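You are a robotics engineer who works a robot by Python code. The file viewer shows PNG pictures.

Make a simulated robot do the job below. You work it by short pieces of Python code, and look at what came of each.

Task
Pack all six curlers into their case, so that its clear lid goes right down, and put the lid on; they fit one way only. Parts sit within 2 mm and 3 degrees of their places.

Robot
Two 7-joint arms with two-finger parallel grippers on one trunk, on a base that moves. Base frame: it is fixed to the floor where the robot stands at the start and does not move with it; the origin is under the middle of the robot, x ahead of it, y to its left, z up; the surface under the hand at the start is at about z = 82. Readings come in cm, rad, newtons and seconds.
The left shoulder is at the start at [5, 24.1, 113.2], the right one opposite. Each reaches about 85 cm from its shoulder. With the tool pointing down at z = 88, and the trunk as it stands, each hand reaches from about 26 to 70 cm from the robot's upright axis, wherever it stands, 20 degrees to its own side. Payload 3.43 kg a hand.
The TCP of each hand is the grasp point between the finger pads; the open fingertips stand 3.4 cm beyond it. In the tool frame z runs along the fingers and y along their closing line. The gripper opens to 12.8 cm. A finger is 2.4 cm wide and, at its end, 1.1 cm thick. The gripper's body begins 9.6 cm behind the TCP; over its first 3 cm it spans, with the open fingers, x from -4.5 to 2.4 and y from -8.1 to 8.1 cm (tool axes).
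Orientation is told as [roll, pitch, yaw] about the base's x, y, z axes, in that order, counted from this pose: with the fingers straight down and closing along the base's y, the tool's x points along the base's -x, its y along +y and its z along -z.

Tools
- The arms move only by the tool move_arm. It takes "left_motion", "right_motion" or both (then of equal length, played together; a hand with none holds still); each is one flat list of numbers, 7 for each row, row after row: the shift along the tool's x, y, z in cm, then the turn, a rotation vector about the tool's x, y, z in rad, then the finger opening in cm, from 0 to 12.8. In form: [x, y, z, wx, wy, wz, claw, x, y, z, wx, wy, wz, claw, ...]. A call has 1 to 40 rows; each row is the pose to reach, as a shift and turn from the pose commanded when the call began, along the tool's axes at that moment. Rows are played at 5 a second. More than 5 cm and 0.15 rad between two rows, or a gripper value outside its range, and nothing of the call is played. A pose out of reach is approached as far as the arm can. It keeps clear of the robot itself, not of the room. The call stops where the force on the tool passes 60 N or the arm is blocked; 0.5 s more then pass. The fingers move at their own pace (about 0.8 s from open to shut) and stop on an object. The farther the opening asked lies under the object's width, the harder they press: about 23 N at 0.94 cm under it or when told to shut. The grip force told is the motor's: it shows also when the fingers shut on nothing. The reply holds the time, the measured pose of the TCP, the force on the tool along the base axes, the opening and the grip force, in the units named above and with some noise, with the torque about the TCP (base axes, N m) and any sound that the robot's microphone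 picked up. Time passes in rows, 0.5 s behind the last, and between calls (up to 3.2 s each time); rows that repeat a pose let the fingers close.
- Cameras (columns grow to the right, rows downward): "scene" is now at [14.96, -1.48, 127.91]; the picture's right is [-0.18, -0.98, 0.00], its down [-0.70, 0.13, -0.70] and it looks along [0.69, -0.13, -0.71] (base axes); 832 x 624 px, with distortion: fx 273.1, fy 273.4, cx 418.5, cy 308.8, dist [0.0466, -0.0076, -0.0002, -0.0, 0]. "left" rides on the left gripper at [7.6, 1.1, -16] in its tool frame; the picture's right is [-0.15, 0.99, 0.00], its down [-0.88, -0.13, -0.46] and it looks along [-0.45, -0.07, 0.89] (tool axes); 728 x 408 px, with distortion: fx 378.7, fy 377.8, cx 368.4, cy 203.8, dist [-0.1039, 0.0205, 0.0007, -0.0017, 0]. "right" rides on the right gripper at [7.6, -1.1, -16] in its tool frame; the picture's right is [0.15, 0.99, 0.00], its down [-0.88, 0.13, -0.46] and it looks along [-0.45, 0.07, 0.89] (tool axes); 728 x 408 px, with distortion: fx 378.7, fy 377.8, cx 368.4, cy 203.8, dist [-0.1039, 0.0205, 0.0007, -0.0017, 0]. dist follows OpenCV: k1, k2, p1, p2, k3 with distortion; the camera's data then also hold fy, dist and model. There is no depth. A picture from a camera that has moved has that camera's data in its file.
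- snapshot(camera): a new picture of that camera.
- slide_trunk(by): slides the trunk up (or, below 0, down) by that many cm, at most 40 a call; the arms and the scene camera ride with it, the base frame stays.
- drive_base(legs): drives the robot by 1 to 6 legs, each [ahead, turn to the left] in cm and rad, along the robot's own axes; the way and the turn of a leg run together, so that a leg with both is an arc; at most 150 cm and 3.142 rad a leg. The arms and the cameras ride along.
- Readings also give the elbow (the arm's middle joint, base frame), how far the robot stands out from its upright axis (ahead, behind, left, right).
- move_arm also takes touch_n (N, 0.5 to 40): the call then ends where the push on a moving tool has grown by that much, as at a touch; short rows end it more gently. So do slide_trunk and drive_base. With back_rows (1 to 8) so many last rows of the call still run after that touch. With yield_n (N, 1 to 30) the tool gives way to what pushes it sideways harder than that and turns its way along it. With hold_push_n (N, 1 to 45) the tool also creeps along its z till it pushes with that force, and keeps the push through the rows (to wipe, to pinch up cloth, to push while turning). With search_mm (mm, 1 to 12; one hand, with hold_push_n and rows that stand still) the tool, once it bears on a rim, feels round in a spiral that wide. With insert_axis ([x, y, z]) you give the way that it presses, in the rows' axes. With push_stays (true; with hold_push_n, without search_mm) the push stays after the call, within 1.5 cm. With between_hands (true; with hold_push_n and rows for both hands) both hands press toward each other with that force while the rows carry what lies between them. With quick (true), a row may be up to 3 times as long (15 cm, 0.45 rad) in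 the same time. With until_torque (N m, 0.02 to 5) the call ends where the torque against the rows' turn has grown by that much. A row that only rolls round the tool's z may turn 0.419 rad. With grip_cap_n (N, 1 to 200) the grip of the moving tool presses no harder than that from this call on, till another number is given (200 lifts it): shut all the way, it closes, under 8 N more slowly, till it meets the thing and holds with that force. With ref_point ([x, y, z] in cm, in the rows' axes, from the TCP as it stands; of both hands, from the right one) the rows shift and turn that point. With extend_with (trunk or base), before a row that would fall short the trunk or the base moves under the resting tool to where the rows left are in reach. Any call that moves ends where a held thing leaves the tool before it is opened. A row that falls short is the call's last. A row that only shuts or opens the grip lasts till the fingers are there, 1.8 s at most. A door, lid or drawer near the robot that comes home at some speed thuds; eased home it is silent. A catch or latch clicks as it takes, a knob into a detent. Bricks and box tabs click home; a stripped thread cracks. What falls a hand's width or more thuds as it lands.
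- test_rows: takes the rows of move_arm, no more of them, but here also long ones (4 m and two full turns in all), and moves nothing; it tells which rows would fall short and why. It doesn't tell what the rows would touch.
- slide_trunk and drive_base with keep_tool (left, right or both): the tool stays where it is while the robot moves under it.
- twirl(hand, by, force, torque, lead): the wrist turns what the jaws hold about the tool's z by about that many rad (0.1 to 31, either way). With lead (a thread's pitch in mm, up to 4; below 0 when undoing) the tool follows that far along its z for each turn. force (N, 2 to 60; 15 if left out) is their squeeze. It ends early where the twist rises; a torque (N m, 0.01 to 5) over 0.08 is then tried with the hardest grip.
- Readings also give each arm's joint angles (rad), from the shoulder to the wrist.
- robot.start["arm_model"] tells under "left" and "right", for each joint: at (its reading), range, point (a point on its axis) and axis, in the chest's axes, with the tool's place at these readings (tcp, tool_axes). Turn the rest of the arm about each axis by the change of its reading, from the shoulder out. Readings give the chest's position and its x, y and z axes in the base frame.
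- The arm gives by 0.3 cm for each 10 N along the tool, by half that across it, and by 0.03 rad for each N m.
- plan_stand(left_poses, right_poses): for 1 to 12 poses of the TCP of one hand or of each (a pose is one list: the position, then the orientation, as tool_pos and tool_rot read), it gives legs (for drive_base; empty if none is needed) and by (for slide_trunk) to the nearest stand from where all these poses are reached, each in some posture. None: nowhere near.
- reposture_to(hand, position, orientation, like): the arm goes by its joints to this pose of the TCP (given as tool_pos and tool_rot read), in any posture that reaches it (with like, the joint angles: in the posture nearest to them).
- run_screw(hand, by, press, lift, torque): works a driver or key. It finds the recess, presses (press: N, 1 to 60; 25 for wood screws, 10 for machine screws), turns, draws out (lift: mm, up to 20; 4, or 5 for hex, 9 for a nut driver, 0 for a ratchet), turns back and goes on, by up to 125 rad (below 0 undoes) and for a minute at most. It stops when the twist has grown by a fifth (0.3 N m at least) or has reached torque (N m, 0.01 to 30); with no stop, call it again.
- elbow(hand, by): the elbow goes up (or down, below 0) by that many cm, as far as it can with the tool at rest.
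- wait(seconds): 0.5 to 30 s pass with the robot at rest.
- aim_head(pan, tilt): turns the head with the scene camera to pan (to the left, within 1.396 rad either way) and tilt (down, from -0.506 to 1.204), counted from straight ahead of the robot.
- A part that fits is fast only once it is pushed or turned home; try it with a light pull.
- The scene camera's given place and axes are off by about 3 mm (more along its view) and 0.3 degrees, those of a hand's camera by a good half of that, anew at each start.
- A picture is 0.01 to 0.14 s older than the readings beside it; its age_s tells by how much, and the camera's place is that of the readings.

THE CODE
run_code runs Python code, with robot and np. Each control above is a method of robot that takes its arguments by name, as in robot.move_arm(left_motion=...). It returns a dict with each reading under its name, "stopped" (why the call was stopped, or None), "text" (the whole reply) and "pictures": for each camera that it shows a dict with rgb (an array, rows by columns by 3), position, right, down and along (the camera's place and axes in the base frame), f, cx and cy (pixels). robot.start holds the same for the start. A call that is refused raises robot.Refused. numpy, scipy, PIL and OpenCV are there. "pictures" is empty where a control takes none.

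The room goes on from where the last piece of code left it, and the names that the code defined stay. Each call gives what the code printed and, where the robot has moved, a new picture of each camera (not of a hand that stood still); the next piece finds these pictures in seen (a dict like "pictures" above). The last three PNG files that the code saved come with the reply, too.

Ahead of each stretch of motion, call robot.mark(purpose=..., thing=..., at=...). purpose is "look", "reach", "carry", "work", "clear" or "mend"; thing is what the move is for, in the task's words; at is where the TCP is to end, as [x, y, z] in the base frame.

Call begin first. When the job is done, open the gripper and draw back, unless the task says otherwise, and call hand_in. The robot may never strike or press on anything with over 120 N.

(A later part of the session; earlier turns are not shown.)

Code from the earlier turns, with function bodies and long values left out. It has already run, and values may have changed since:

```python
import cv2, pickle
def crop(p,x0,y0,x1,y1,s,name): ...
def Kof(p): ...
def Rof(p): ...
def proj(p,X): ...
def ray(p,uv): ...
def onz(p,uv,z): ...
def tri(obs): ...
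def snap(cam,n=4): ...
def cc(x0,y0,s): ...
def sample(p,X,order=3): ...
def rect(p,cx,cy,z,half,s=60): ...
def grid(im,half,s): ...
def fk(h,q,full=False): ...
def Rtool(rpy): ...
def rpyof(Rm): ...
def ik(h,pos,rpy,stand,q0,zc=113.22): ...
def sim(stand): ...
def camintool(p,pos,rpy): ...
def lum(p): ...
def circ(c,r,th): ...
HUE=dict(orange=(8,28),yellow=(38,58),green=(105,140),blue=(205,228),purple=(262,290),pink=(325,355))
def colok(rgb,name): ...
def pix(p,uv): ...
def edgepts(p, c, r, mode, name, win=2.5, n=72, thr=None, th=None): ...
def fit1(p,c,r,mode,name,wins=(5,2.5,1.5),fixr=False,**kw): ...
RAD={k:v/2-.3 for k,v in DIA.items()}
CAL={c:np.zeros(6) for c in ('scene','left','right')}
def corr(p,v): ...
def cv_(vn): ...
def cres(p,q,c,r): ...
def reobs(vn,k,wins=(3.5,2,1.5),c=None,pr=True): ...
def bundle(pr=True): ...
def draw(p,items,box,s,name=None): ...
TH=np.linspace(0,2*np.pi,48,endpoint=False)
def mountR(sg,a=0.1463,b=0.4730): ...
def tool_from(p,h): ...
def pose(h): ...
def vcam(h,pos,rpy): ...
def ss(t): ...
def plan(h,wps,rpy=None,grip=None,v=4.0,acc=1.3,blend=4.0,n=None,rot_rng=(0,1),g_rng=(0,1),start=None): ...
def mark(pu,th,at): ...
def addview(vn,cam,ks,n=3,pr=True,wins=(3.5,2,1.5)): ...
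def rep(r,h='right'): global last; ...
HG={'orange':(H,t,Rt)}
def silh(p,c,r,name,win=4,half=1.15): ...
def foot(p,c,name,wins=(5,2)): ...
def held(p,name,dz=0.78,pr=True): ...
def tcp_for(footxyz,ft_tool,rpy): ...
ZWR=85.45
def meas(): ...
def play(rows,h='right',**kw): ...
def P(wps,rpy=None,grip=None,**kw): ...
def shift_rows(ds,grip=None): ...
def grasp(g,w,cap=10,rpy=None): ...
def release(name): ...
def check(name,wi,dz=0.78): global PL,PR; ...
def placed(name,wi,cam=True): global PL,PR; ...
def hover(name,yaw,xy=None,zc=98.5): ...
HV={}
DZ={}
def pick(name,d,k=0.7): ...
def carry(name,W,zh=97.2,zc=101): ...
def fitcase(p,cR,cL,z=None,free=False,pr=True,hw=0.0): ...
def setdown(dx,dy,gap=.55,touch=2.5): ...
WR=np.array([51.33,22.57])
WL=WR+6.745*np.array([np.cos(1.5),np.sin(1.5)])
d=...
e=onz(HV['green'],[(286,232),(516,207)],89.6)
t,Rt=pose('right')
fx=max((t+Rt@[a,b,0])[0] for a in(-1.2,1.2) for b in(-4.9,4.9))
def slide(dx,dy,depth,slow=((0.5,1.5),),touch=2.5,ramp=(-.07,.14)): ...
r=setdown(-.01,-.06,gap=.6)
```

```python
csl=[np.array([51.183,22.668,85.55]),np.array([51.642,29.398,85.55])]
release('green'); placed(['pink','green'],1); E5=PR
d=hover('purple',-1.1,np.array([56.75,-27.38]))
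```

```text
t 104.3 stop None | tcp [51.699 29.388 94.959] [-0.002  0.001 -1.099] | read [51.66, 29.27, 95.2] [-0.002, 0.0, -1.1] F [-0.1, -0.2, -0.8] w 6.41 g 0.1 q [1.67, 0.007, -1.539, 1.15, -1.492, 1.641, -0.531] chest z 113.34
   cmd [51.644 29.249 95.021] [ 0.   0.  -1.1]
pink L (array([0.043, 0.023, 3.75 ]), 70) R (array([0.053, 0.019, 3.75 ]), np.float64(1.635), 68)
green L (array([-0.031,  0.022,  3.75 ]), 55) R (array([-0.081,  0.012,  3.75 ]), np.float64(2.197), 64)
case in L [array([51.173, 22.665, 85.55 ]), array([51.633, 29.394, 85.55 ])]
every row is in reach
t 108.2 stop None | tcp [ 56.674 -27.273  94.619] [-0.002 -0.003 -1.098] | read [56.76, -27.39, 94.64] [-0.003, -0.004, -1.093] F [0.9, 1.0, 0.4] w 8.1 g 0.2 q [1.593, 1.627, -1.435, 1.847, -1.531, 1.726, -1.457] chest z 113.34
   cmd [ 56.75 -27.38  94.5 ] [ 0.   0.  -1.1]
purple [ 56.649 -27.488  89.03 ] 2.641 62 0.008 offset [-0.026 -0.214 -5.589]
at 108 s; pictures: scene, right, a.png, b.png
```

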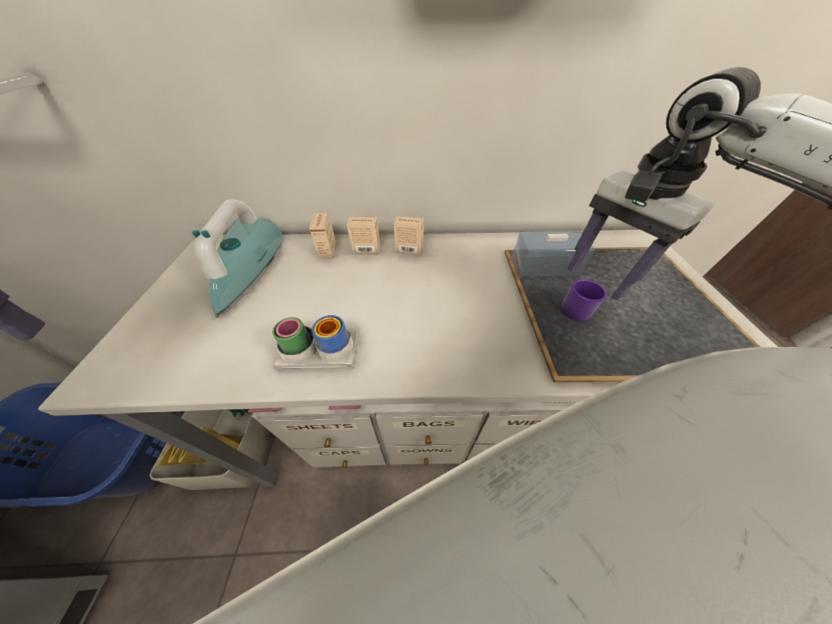

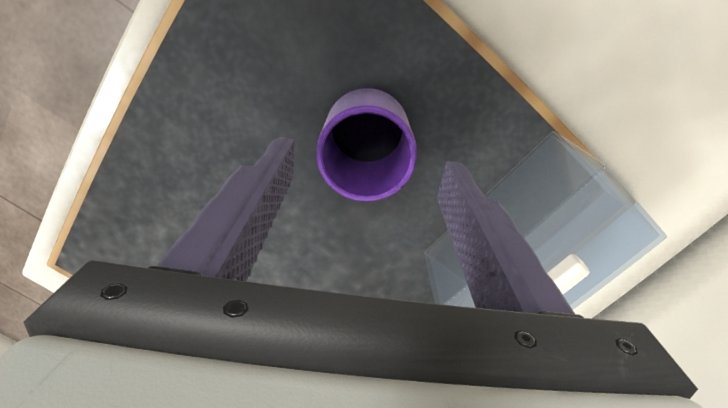

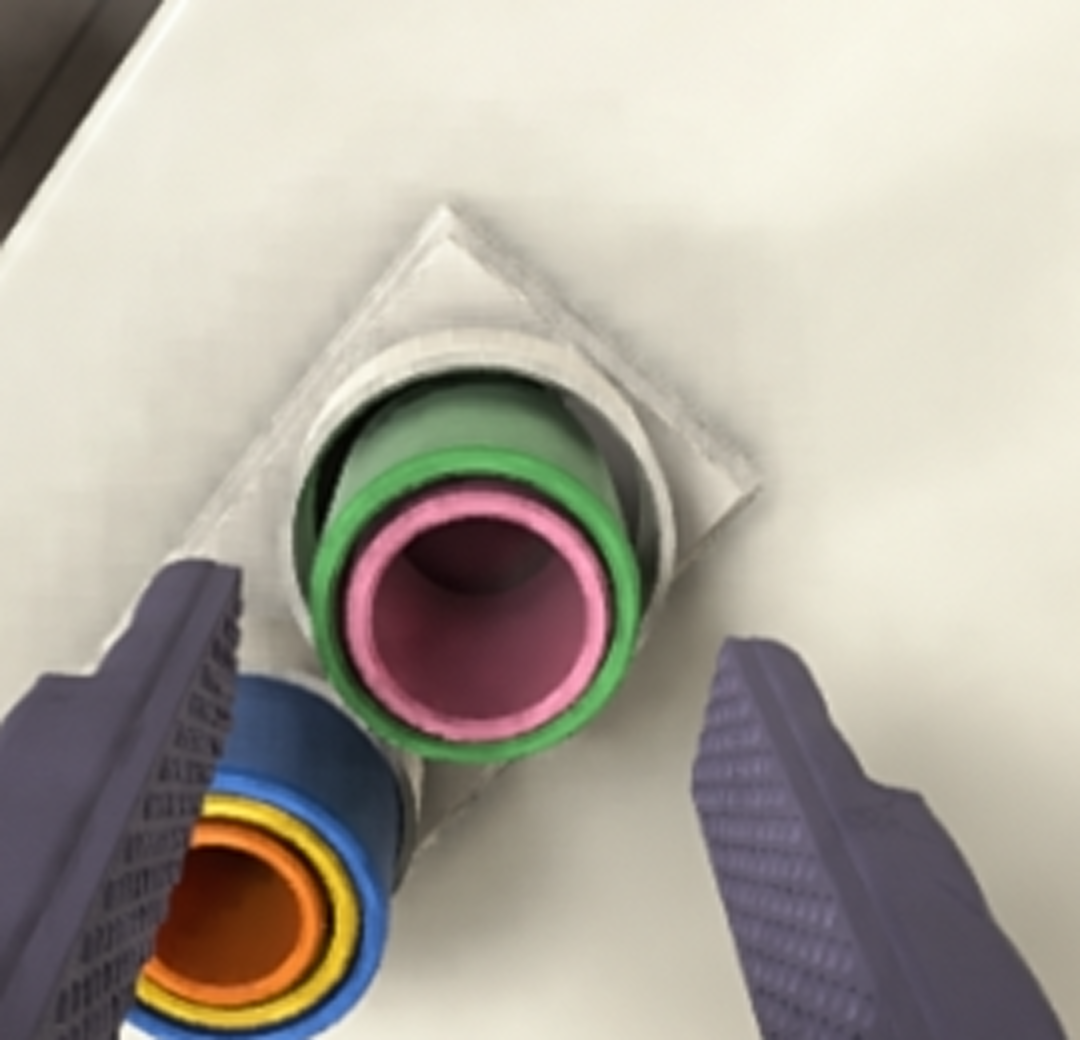

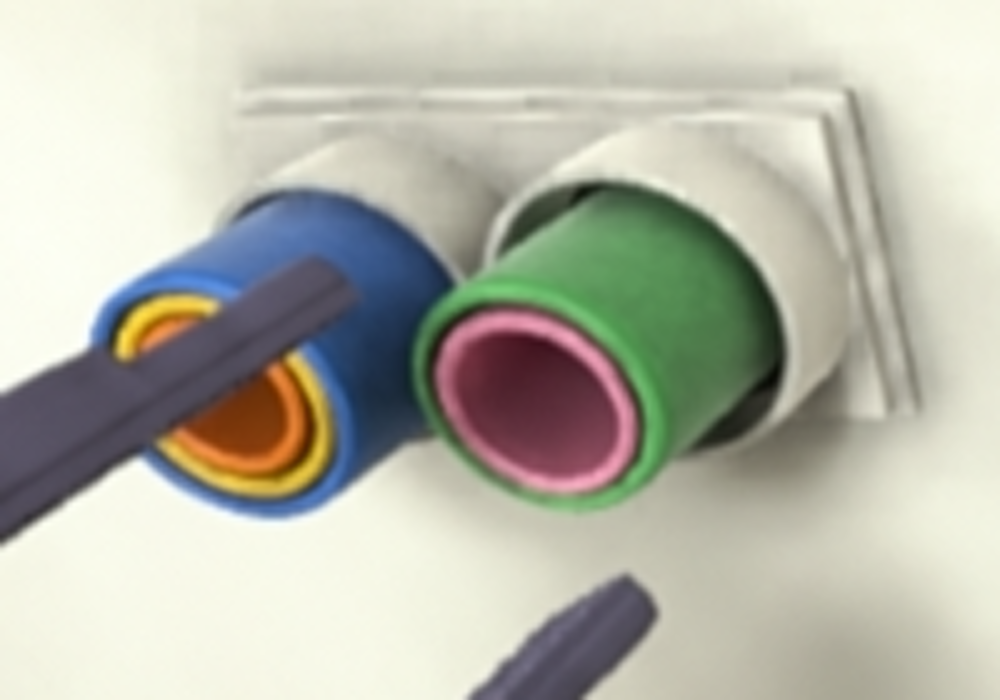

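```python
S5=snap('scene',4)
r=pick('purple',d)
if r['right_grip_force']>6 and abs(r['right_width']-5.9)<.25:
    carry('purple',WL-[.08,0]); o=check('purple',1,DZ['purple'])
```

```text
t 111.4 stop None | tcp [ 56.686 -27.257  89.748] [-0.002 -0.005 -1.097] | read [56.73, -27.41, 89.81] [-0.005, -0.004, -1.093] F [0.2, 0.5, 0.5] w 5.94 g 8.9 q [1.503, 1.641, -1.504, 1.861, -1.571, 1.571, -1.461] chest z 113.34
   cmd [ 56.732 -27.53   89.717] [ 0.   0.  -1.1]
Traceback (most recent call last):
  File "code17", line 38, in held
    b,n,m=foot(q,f['c']+Rt@[0,0,6.2],name)
          ~~~~^^^^^^^^^^^^^^^^^^^^^^^^^^^^
  File "code17", line 32, in foot
    X=onz(p,silh(p,c,r,name,w_),c[2])
  File "code2", line 22, in onz
    d=ray(p,uv); t=(z-p['position'][2])/d[:,2]
  File "code2", line 18, in ray
    n=cv2.undistortPointsIter(uv.reshape(-1,1,2),Kof(p),np.array(p['dist'],float),None,None,(3,100,1e-10)).reshape(-1,2) if hasattr(cv2,'undistortPointsIter') else cv2.undistortPoints(uv.reshape(-1,1,2),Kof(p),np.array(p['dist'],float)).reshape(-1,2)
      ~~~~~~~~~~~~~~~~~~~~~~~^^^^^^^^^^^^^^^^^^^^^^^^^^^^^^^^^^^^^^^^^^^^^^^^^^^^^^^^^^^^^^^^^^^^^^^^^^^^^
cv2.error: OpenCV(4.12.0) /io/opencv/modules/calib3d/src/undistort.dispatch.cpp:347: error: (-215:Assertion failed) CV_IS_MAT(_src) && CV_IS_MAT(_dst) && (_src->rows == 1 || _src->cols == 1) && (_dst->rows == 1 || _dst->cols == 1) && _src->cols + _src->rows - 1 == _dst->rows + _dst->cols - 1 && (CV_MAT_TYPE(_src->type) == CV_32FC2 || CV_MAT_TYPE(_src->type) == CV_64FC2) && (CV_MAT_TYPE(_dst->type) == CV_32FC2 || CV_MAT_TYPE(_dst->type) == CV_64FC2) in function 'cvUndistortPointsInternal'
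at 111 s; pictures: scene, right
```

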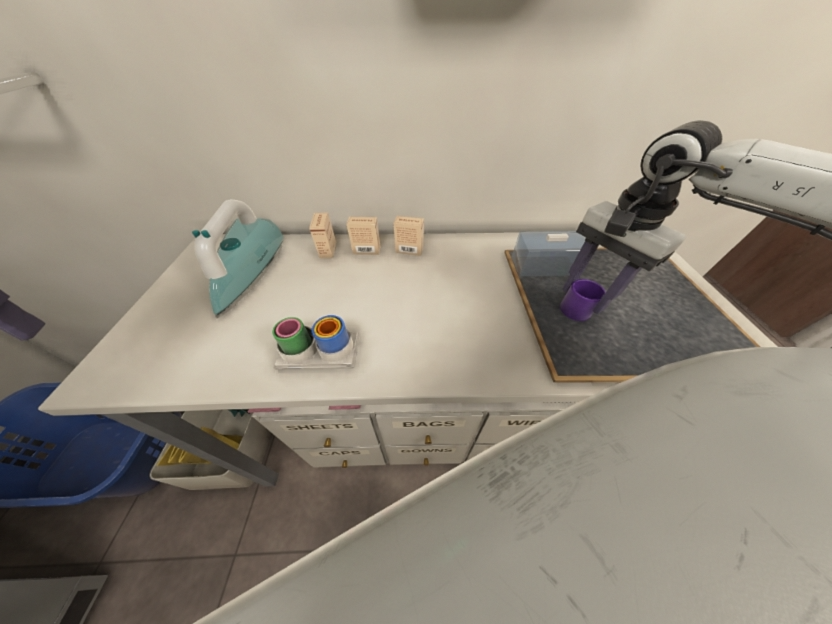

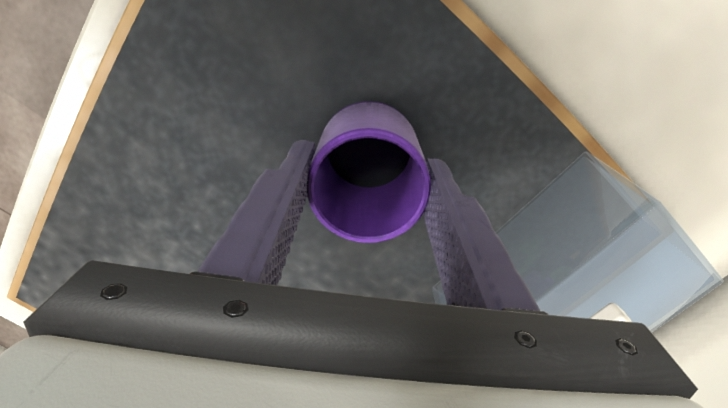

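```python
def colok(rgb,name):
    hsv=cv2.cvtColor(np.clip(rgb,0,255).astype(np.float32).reshape(-1,1,3)/255,cv2.COLOR_RGB2HSV).reshape(-1,3)
    if name not in HUE: return (hsv[:,1]<0.3)&(hsv[:,2]>0.33)&(rgb[:,2]<=rgb[:,1]+2)
    a,b=HUE[name]; return (hsv[:,0]>a-6)&(hsv[:,0]<b+6)&(hsv[:,1]>0.17)
held(HG['purple'],'purple',DZ['purple'])
carry('purple',WL-[.08,0]); o=check('purple',1,DZ['purple'])
```

```text
purple top [ 56.751 -27.369  89.009] r 2.647 59 0.006 foot [ 56.768 -27.385  82.809] 38 0.016 | in tool [-0.126  0.009  0.74 ] [-0.114  0.032  6.94 ]
every row is in reach
t 116.0 stop None | tcp [51.743 29.357 96.971] [ 0.    -0.001 -1.098] | read [51.86, 29.25, 97.01] [-0.001, -0.002, -1.098] F [0.7, -0.2, 0.0] w 5.94 g 8.9 q [1.693, 0.0, -1.506, 1.129, -1.489, 1.682, -0.543] chest z 113.36
   cmd [51.727 29.298 97.2  ] [ 0.   0.  -1.1]
case [array([51.127, 22.586, 85.45 ]), array([51.604, 29.314, 85.45 ])] [1.5   6.745 2.919 3.186] n [2, 12, 22] mad 0.02
purple top [51.771 29.177 96.232] r 2.711 58 0.025 foot [51.785 29.267 90.032] 32 0.008 | in tool [-0.172 -0.057  0.74 ] [-0.089 -0.005  6.94 ]
 L well [51.641 29.4   85.55 ] | R: top-well [ 0.167 -0.137 10.782] foot-well [ 0.181 -0.047  4.582]
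  top dz -0.006 R [ 0.168 -0.138 10.776] L [ 0.25  -0.091 10.776]
  foot dz 0.156 R [ 0.157 -0.011  4.738] L [ 0.16  -0.009  4.738]
at 116 s; pictures: scene, right, a.png, b.png
```

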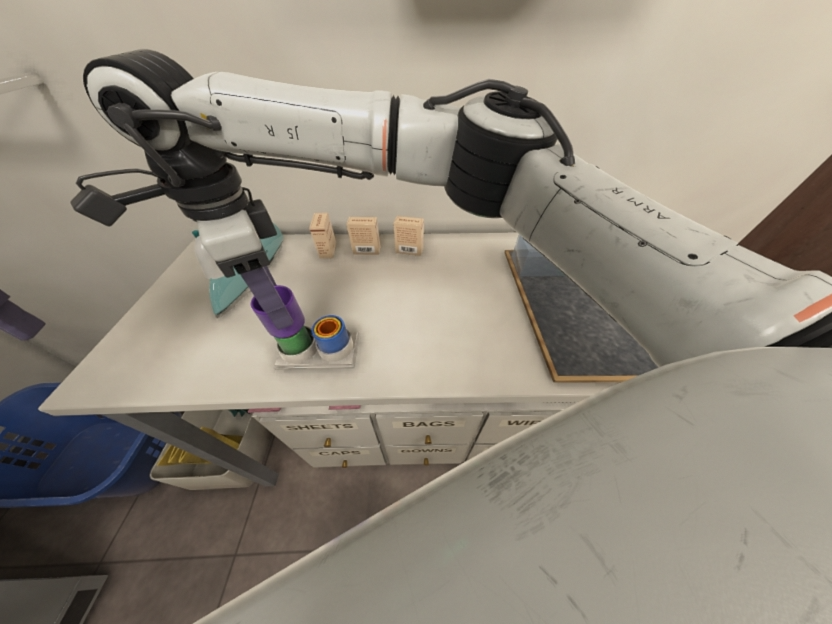

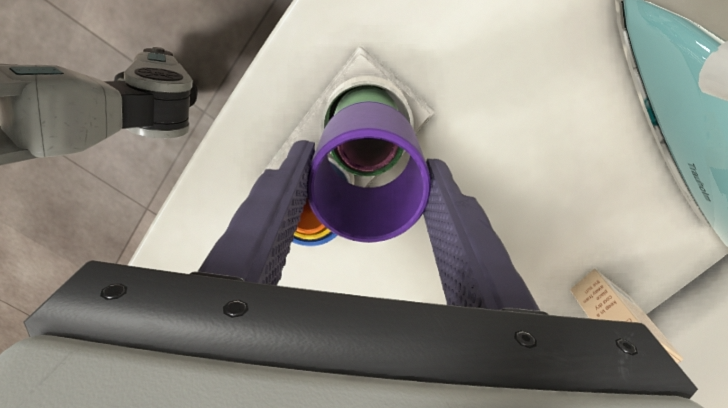

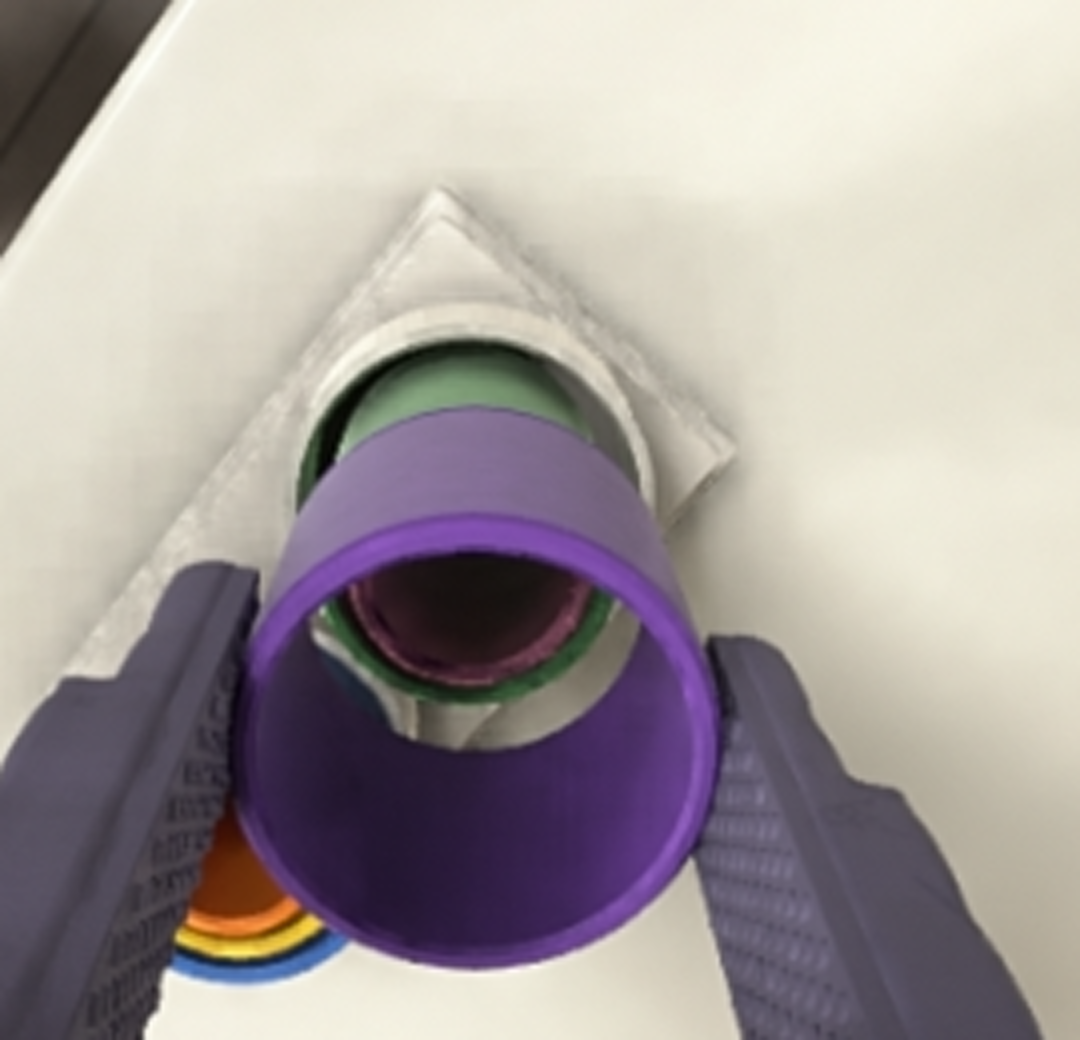

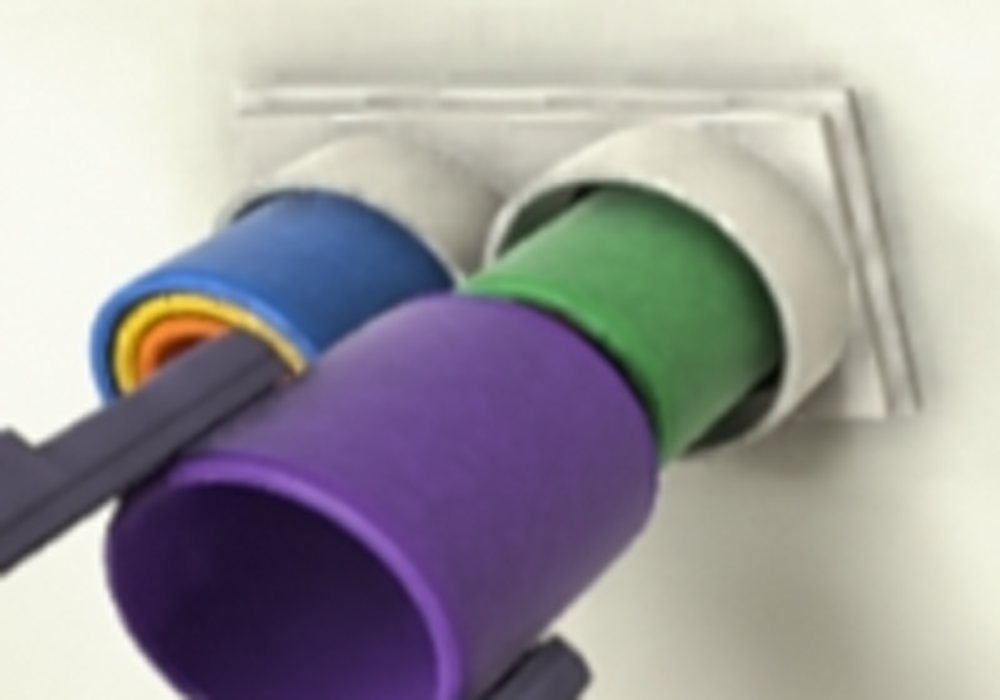

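```python
r=slide(-.21,.01,4.15,ramp=(-.03,.09))
o=check('purple',1,DZ['purple'])
```

```text
t 118.6 stop None | tcp [51.478 29.648 93.105] [ 0.001 -0.002 -1.098] | read [51.53, 29.56, 93.21] [-0.001, -0.002, -1.098] F [-0.8, 0.4, -0.5] w 5.94 g 8.7 q [1.63, 0.007, -1.545, 1.162, -1.529, 1.62, -0.524] chest z 113.36
   cmd [51.487 29.398 93.05 ] [ 0.   0.  -1.1]
case [array([51.168, 22.945, 85.45 ]), array([51.645, 29.673, 85.45 ])] [1.5   6.745 2.92  3.185] n [34, 15] mad 0.024
purple top [51.514 29.464 92.366] r 2.711 54 0.033 foot [51.526 29.709 86.166] 23 0.01 | in tool [-0.179 -0.052  0.74 ] [0.045 0.062 6.939]
 L well [51.426 29.771 85.55 ] | R: top-well [-0.13  -0.209  6.916] foot-well [-0.118  0.036  0.716]
  top dz 0.098 R [-0.15  -0.183  7.014] L [-0.011 -0.111  7.014]
  foot dz -0.074 R [-0.104  0.017  0.642] L [-0.149 -0.006  0.642]
at 119 s; pictures: scene, right, a.png, b.png
```

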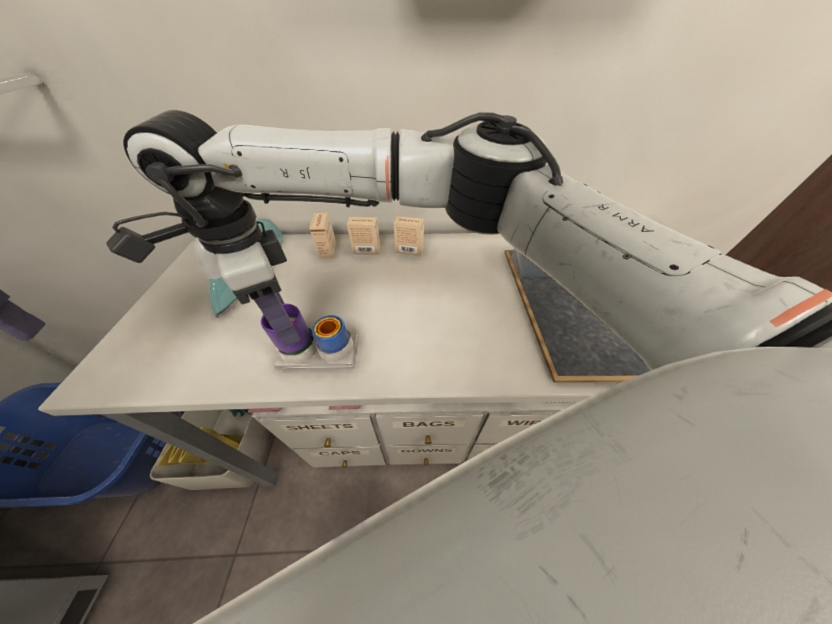

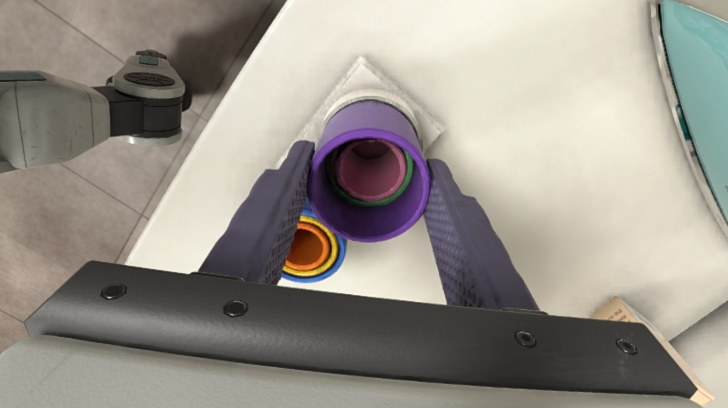

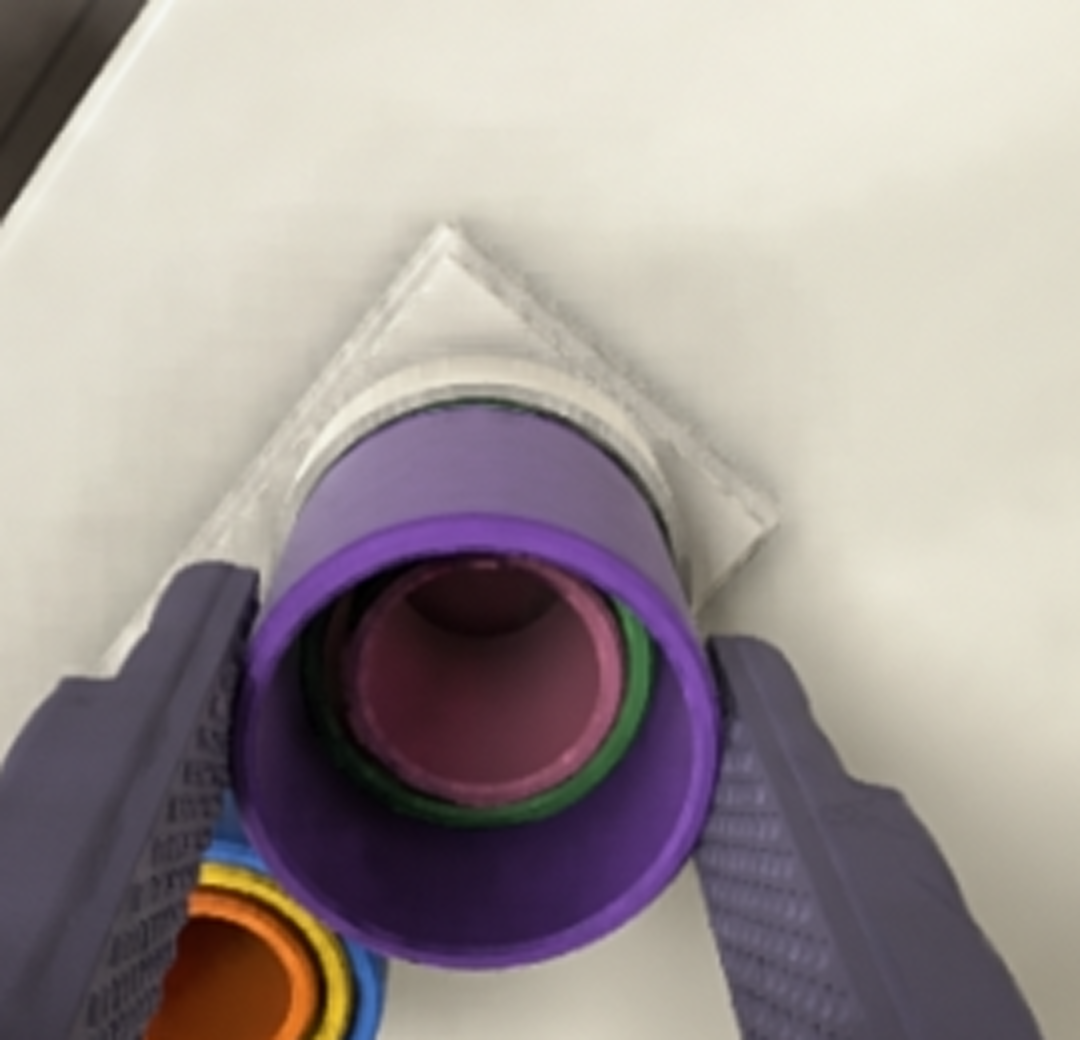

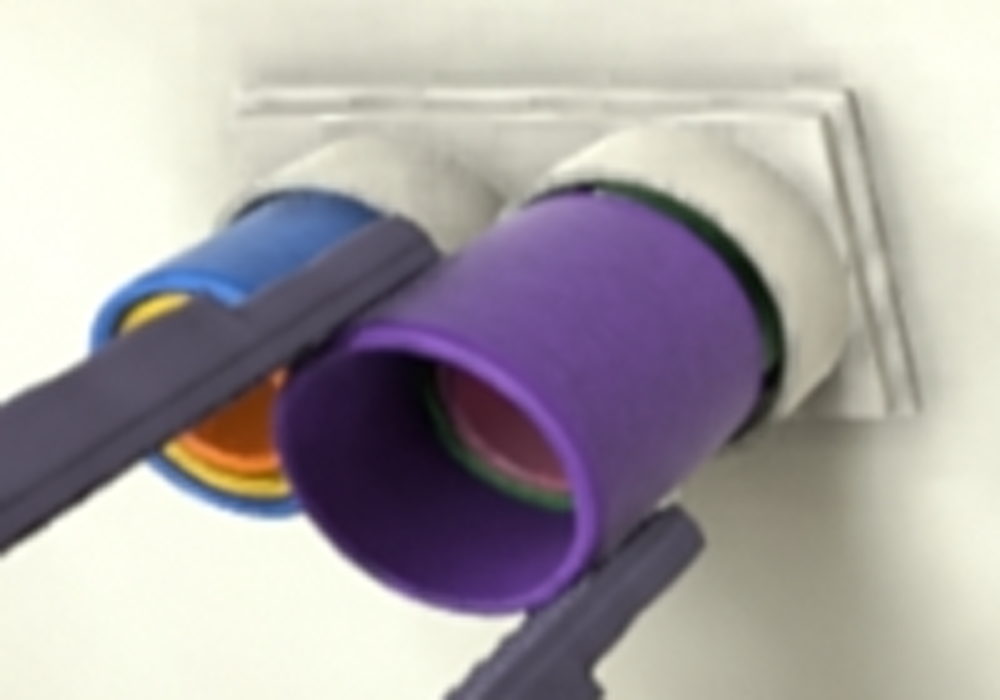

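```python
def check2(name,ttop,tfoot):
    global PR,PL
    PR=snap('right',4); PL=corr(snap('left',4),CAL['left']); t,Rt=tool_from(PR,'right')
    dv=np.r_[WL-WR,0]; est=[]
    for nm,wi,off in (('pink',1,(.05,.02)),('orange',0,(-.02,.02)),('yellow',0,(0,.06))):
        f=fit1(PR,[*(WR,WL)[wi],ZWR+3.75],RAD[nm],'in',nm,wins=(6,3,1.5),fixr=True,thr=3)
        if f: w=f['c']-[*off,3.75]+(1-wi)*dv; est.append(w); print(nm,'-> well',w,f['n'],round(f['rms'],3))
    w=np.mean(est,0); top=t+Rt@ttop; ft=t+Rt@tfoot; cl=csl[1]
    f=fit1(PL,csl[0]+[0,0,3.75],RAD['yellow'],'in','yellow',wins=(2,1.5),fixr=True); print('L yellow',f and f['c']-csl[0])
    f=fit1(PL,cl+top-w,RAD[name],'in',name,wins=(4,2,1.5)); b=foot(PL,cl+ft-w,name,wins=(2.5,1.5)) if ft[2]-w[2]>.3 else None
    for nm,a,c in (('top',top,f['c']),('foot',ft,b and b[0])):
        if c is None: continue
        oR=a-w; oL=c-cl; kR=PR['position']-w-[0,0,3.75]; kR/=kR[2]; kL=PL['position']-c; kL/=kL[2]
        d=(kL-kR)[:2]; e=d@(oR-oL)[:2]/(d@d); print(' ',nm,'dz',round(e,3),'R',oR+e*kR,'L',oL+e*kL)
    draw(PR,[(circ(w,3.435,TH),(255,0,0)),(circ(ft,3,TH),(0,255,0))],(270,40,480,290),4,'a.png')
    draw(PL,[(circ(cl,3.435,TH),(255,0,0)),(circ(f['c'],f['r'],TH),(0,255,0))]+([(circ(b[0],3,TH),(0,255,255))] if b else []),(0,130,200,270),6,'b.png')
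check2('purple',np.array([-.126,.009,.74]),np.array([-.10,0,6.94]))
```

```text
pink -> well [51.724 29.429 85.45 ] 58 0.008
orange -> well [51.736 29.368 85.45 ] 46 0.008
yellow -> well [51.76  29.383 85.45 ] 45 0.012
L yellow [ 0.002 -0.085  3.75 ]
  top dz -0.023 R [-0.19   0.139  6.893] L [-0.164  0.152  6.893]
  foot dz 0.174 R [-0.244  0.216  0.89 ] L [-0.232  0.222  0.89 ]
at 119 s; pictures: a.png, b.png
```

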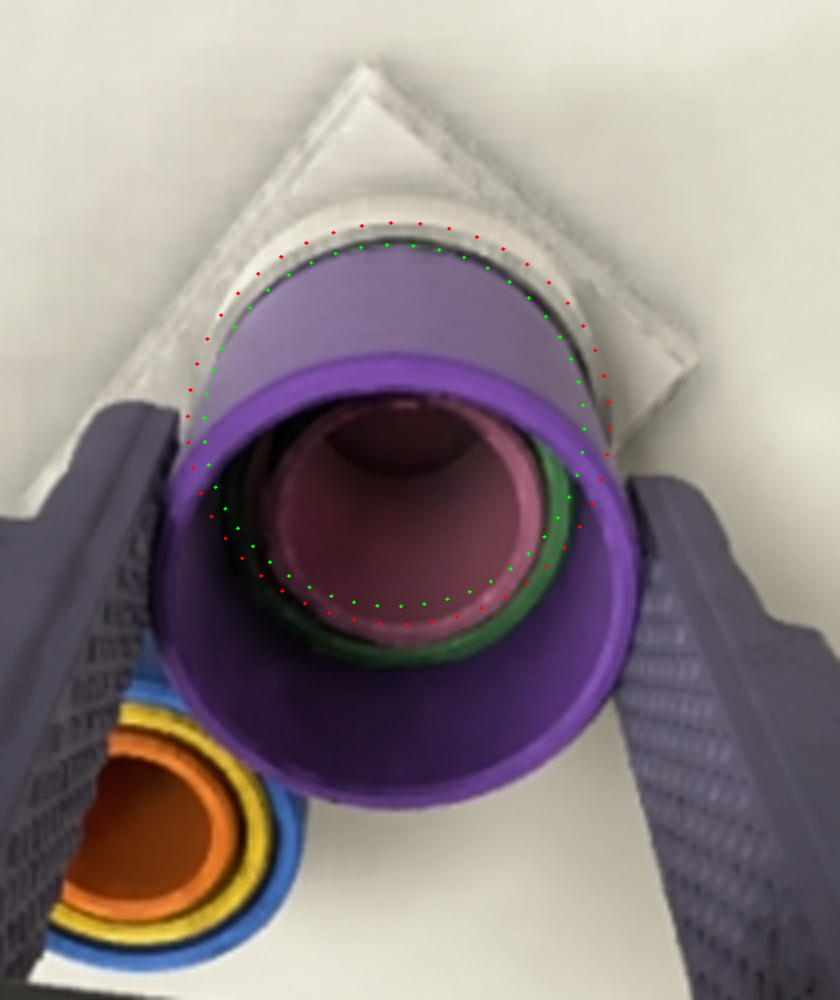

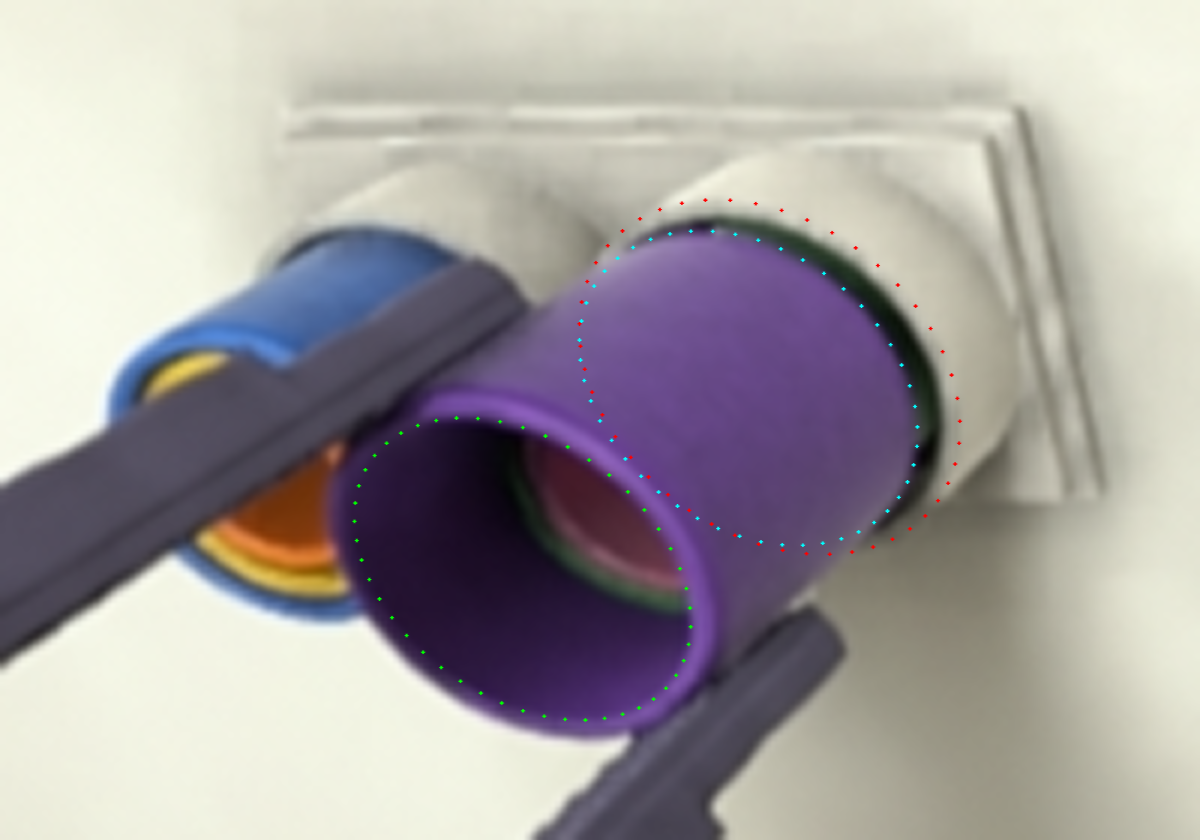

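```python
r=play(shift_rows([[.1,-.09,-.12],[.17,-.15,-.35]]),touch_n=3)
check2('purple',np.array([-.126,.009,.74]),np.array([-.10,0,6.94]))
```

```text
t 119.5 stop None | tcp [51.616 29.38  92.673] [-0.001 -0.002 -1.099] | read [51.57, 29.4, 92.8] [-0.001, -0.002, -1.098] F [0.8, -0.5, -1.1] w 5.94 g 9.1 q [1.623, 0.009, -1.548, 1.161, -1.532, 1.614, -0.527] chest z 113.36
   cmd [51.657 29.248 92.7  ] [ 0.   0.  -1.1]
pink -> well [51.666 29.255 85.45 ] 58 0.005
orange -> well [51.682 29.213 85.45 ] 39 0.01
yellow -> well [51.703 29.223 85.45 ] 42 0.011
L yellow [ 0.045 -0.023  3.75 ]
  top dz 0.039 R [-0.011  0.053  6.522] L [0.017 0.068 6.522]
at 120 s; pictures: scene, right, a.png, b.png
```

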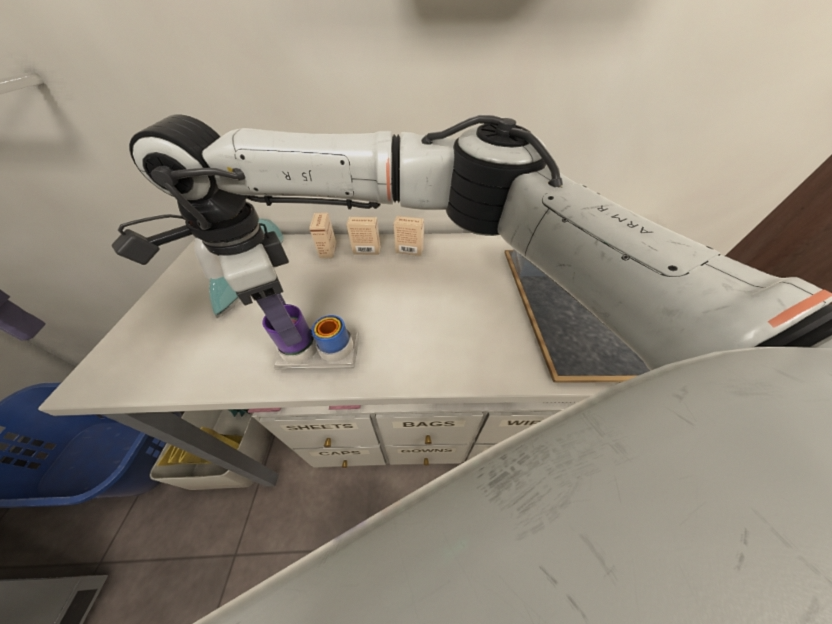

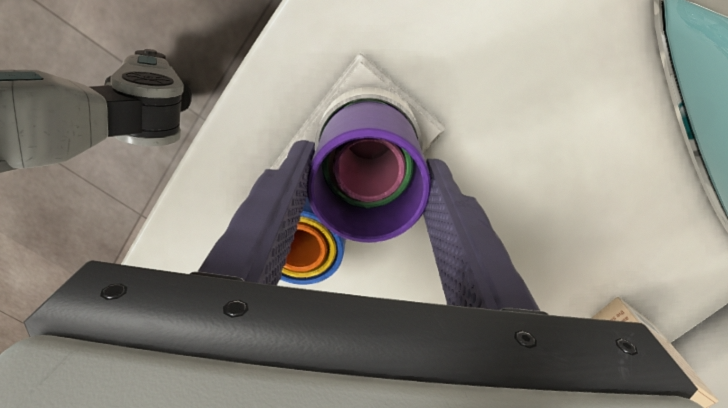

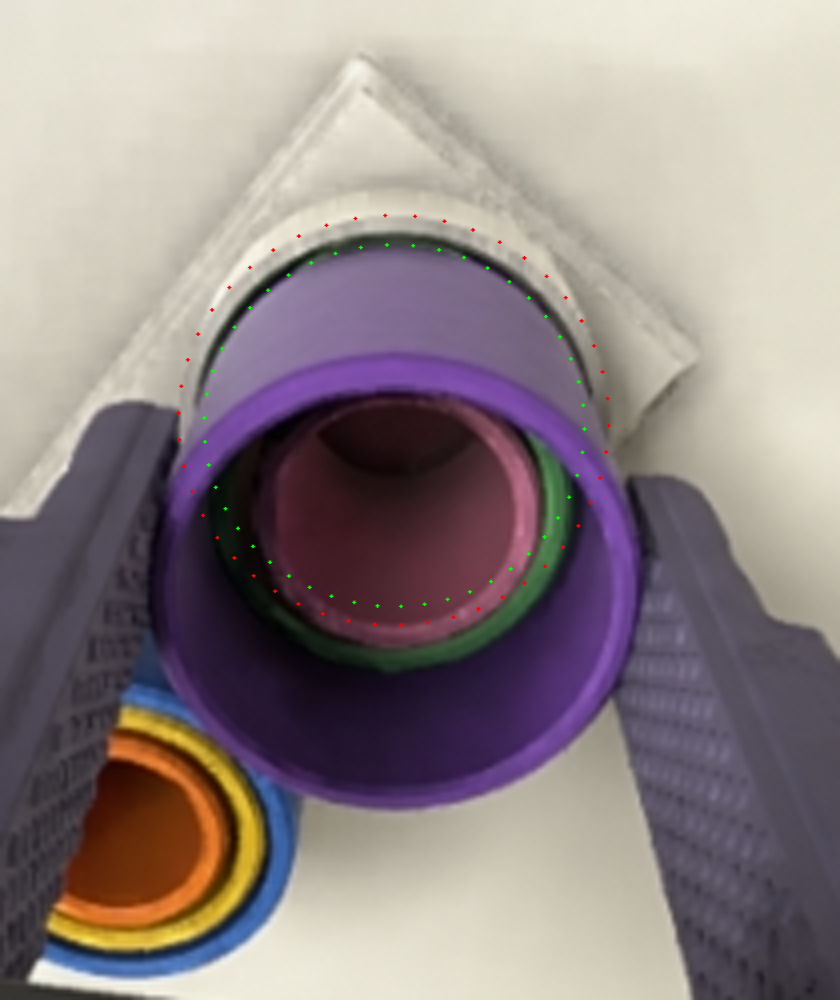

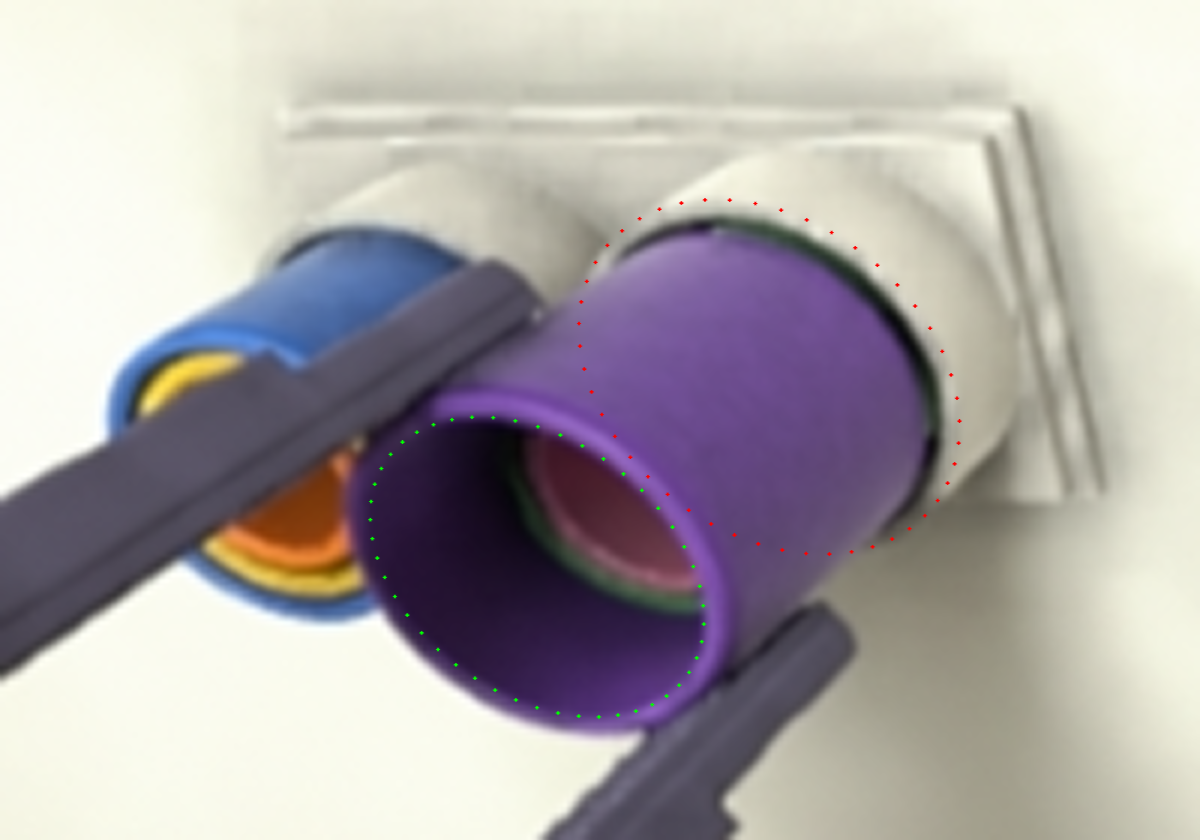

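```python
zs=[.15,.35,.55,.8,1.15,1.55,1.95,2.25,2.48,2.63,2.75,2.87,2.99,3.11,3.23]
r=play(shift_rows([[.03,-.06,-z] for z in zs]),touch_n=4)
check2('purple',np.array([-.126,.009,.74]),np.array([-.10,0,6.94]))
```

```text
t 122.9 stop stopped in row 14 (right hand): the force on the tool changed by as much as was asked; the commanded pose now lies on the row's line, as far along as the tool got | tcp [51.732 29.313 89.916] [ 0.    -0.003 -1.097] | read [51.52, 29.22, 89.96] [-0.001, -0.002, -1.098] F [0.1, -0.6, -0.1] w 5.94 g 8.4 q [1.58, 0.016, -1.576, 1.173, -1.562, 1.571, -0.522] chest z 113.35
  !! stopped in row 14 (right hand): the force on the tool changed by as much as was asked; the commanded pose now lies on the row's line, as far along as the tool got
   cmd [51.591 29.251 89.945] [ 0.   0.  -1.1]
pink -> well [51.764 29.329 85.45 ] 63 0.006
orange -> well [51.806 29.263 85.45 ] 27 0.009
yellow -> well [51.826 29.29  85.45 ] 25 0.007
L yellow [0.037 0.036 3.75 ]
  top dz 0.096 R [-0.026 -0.055  3.822] L [-0.076 -0.079  3.822]
at 123 s; pictures: scene, right, a.png, b.png
```

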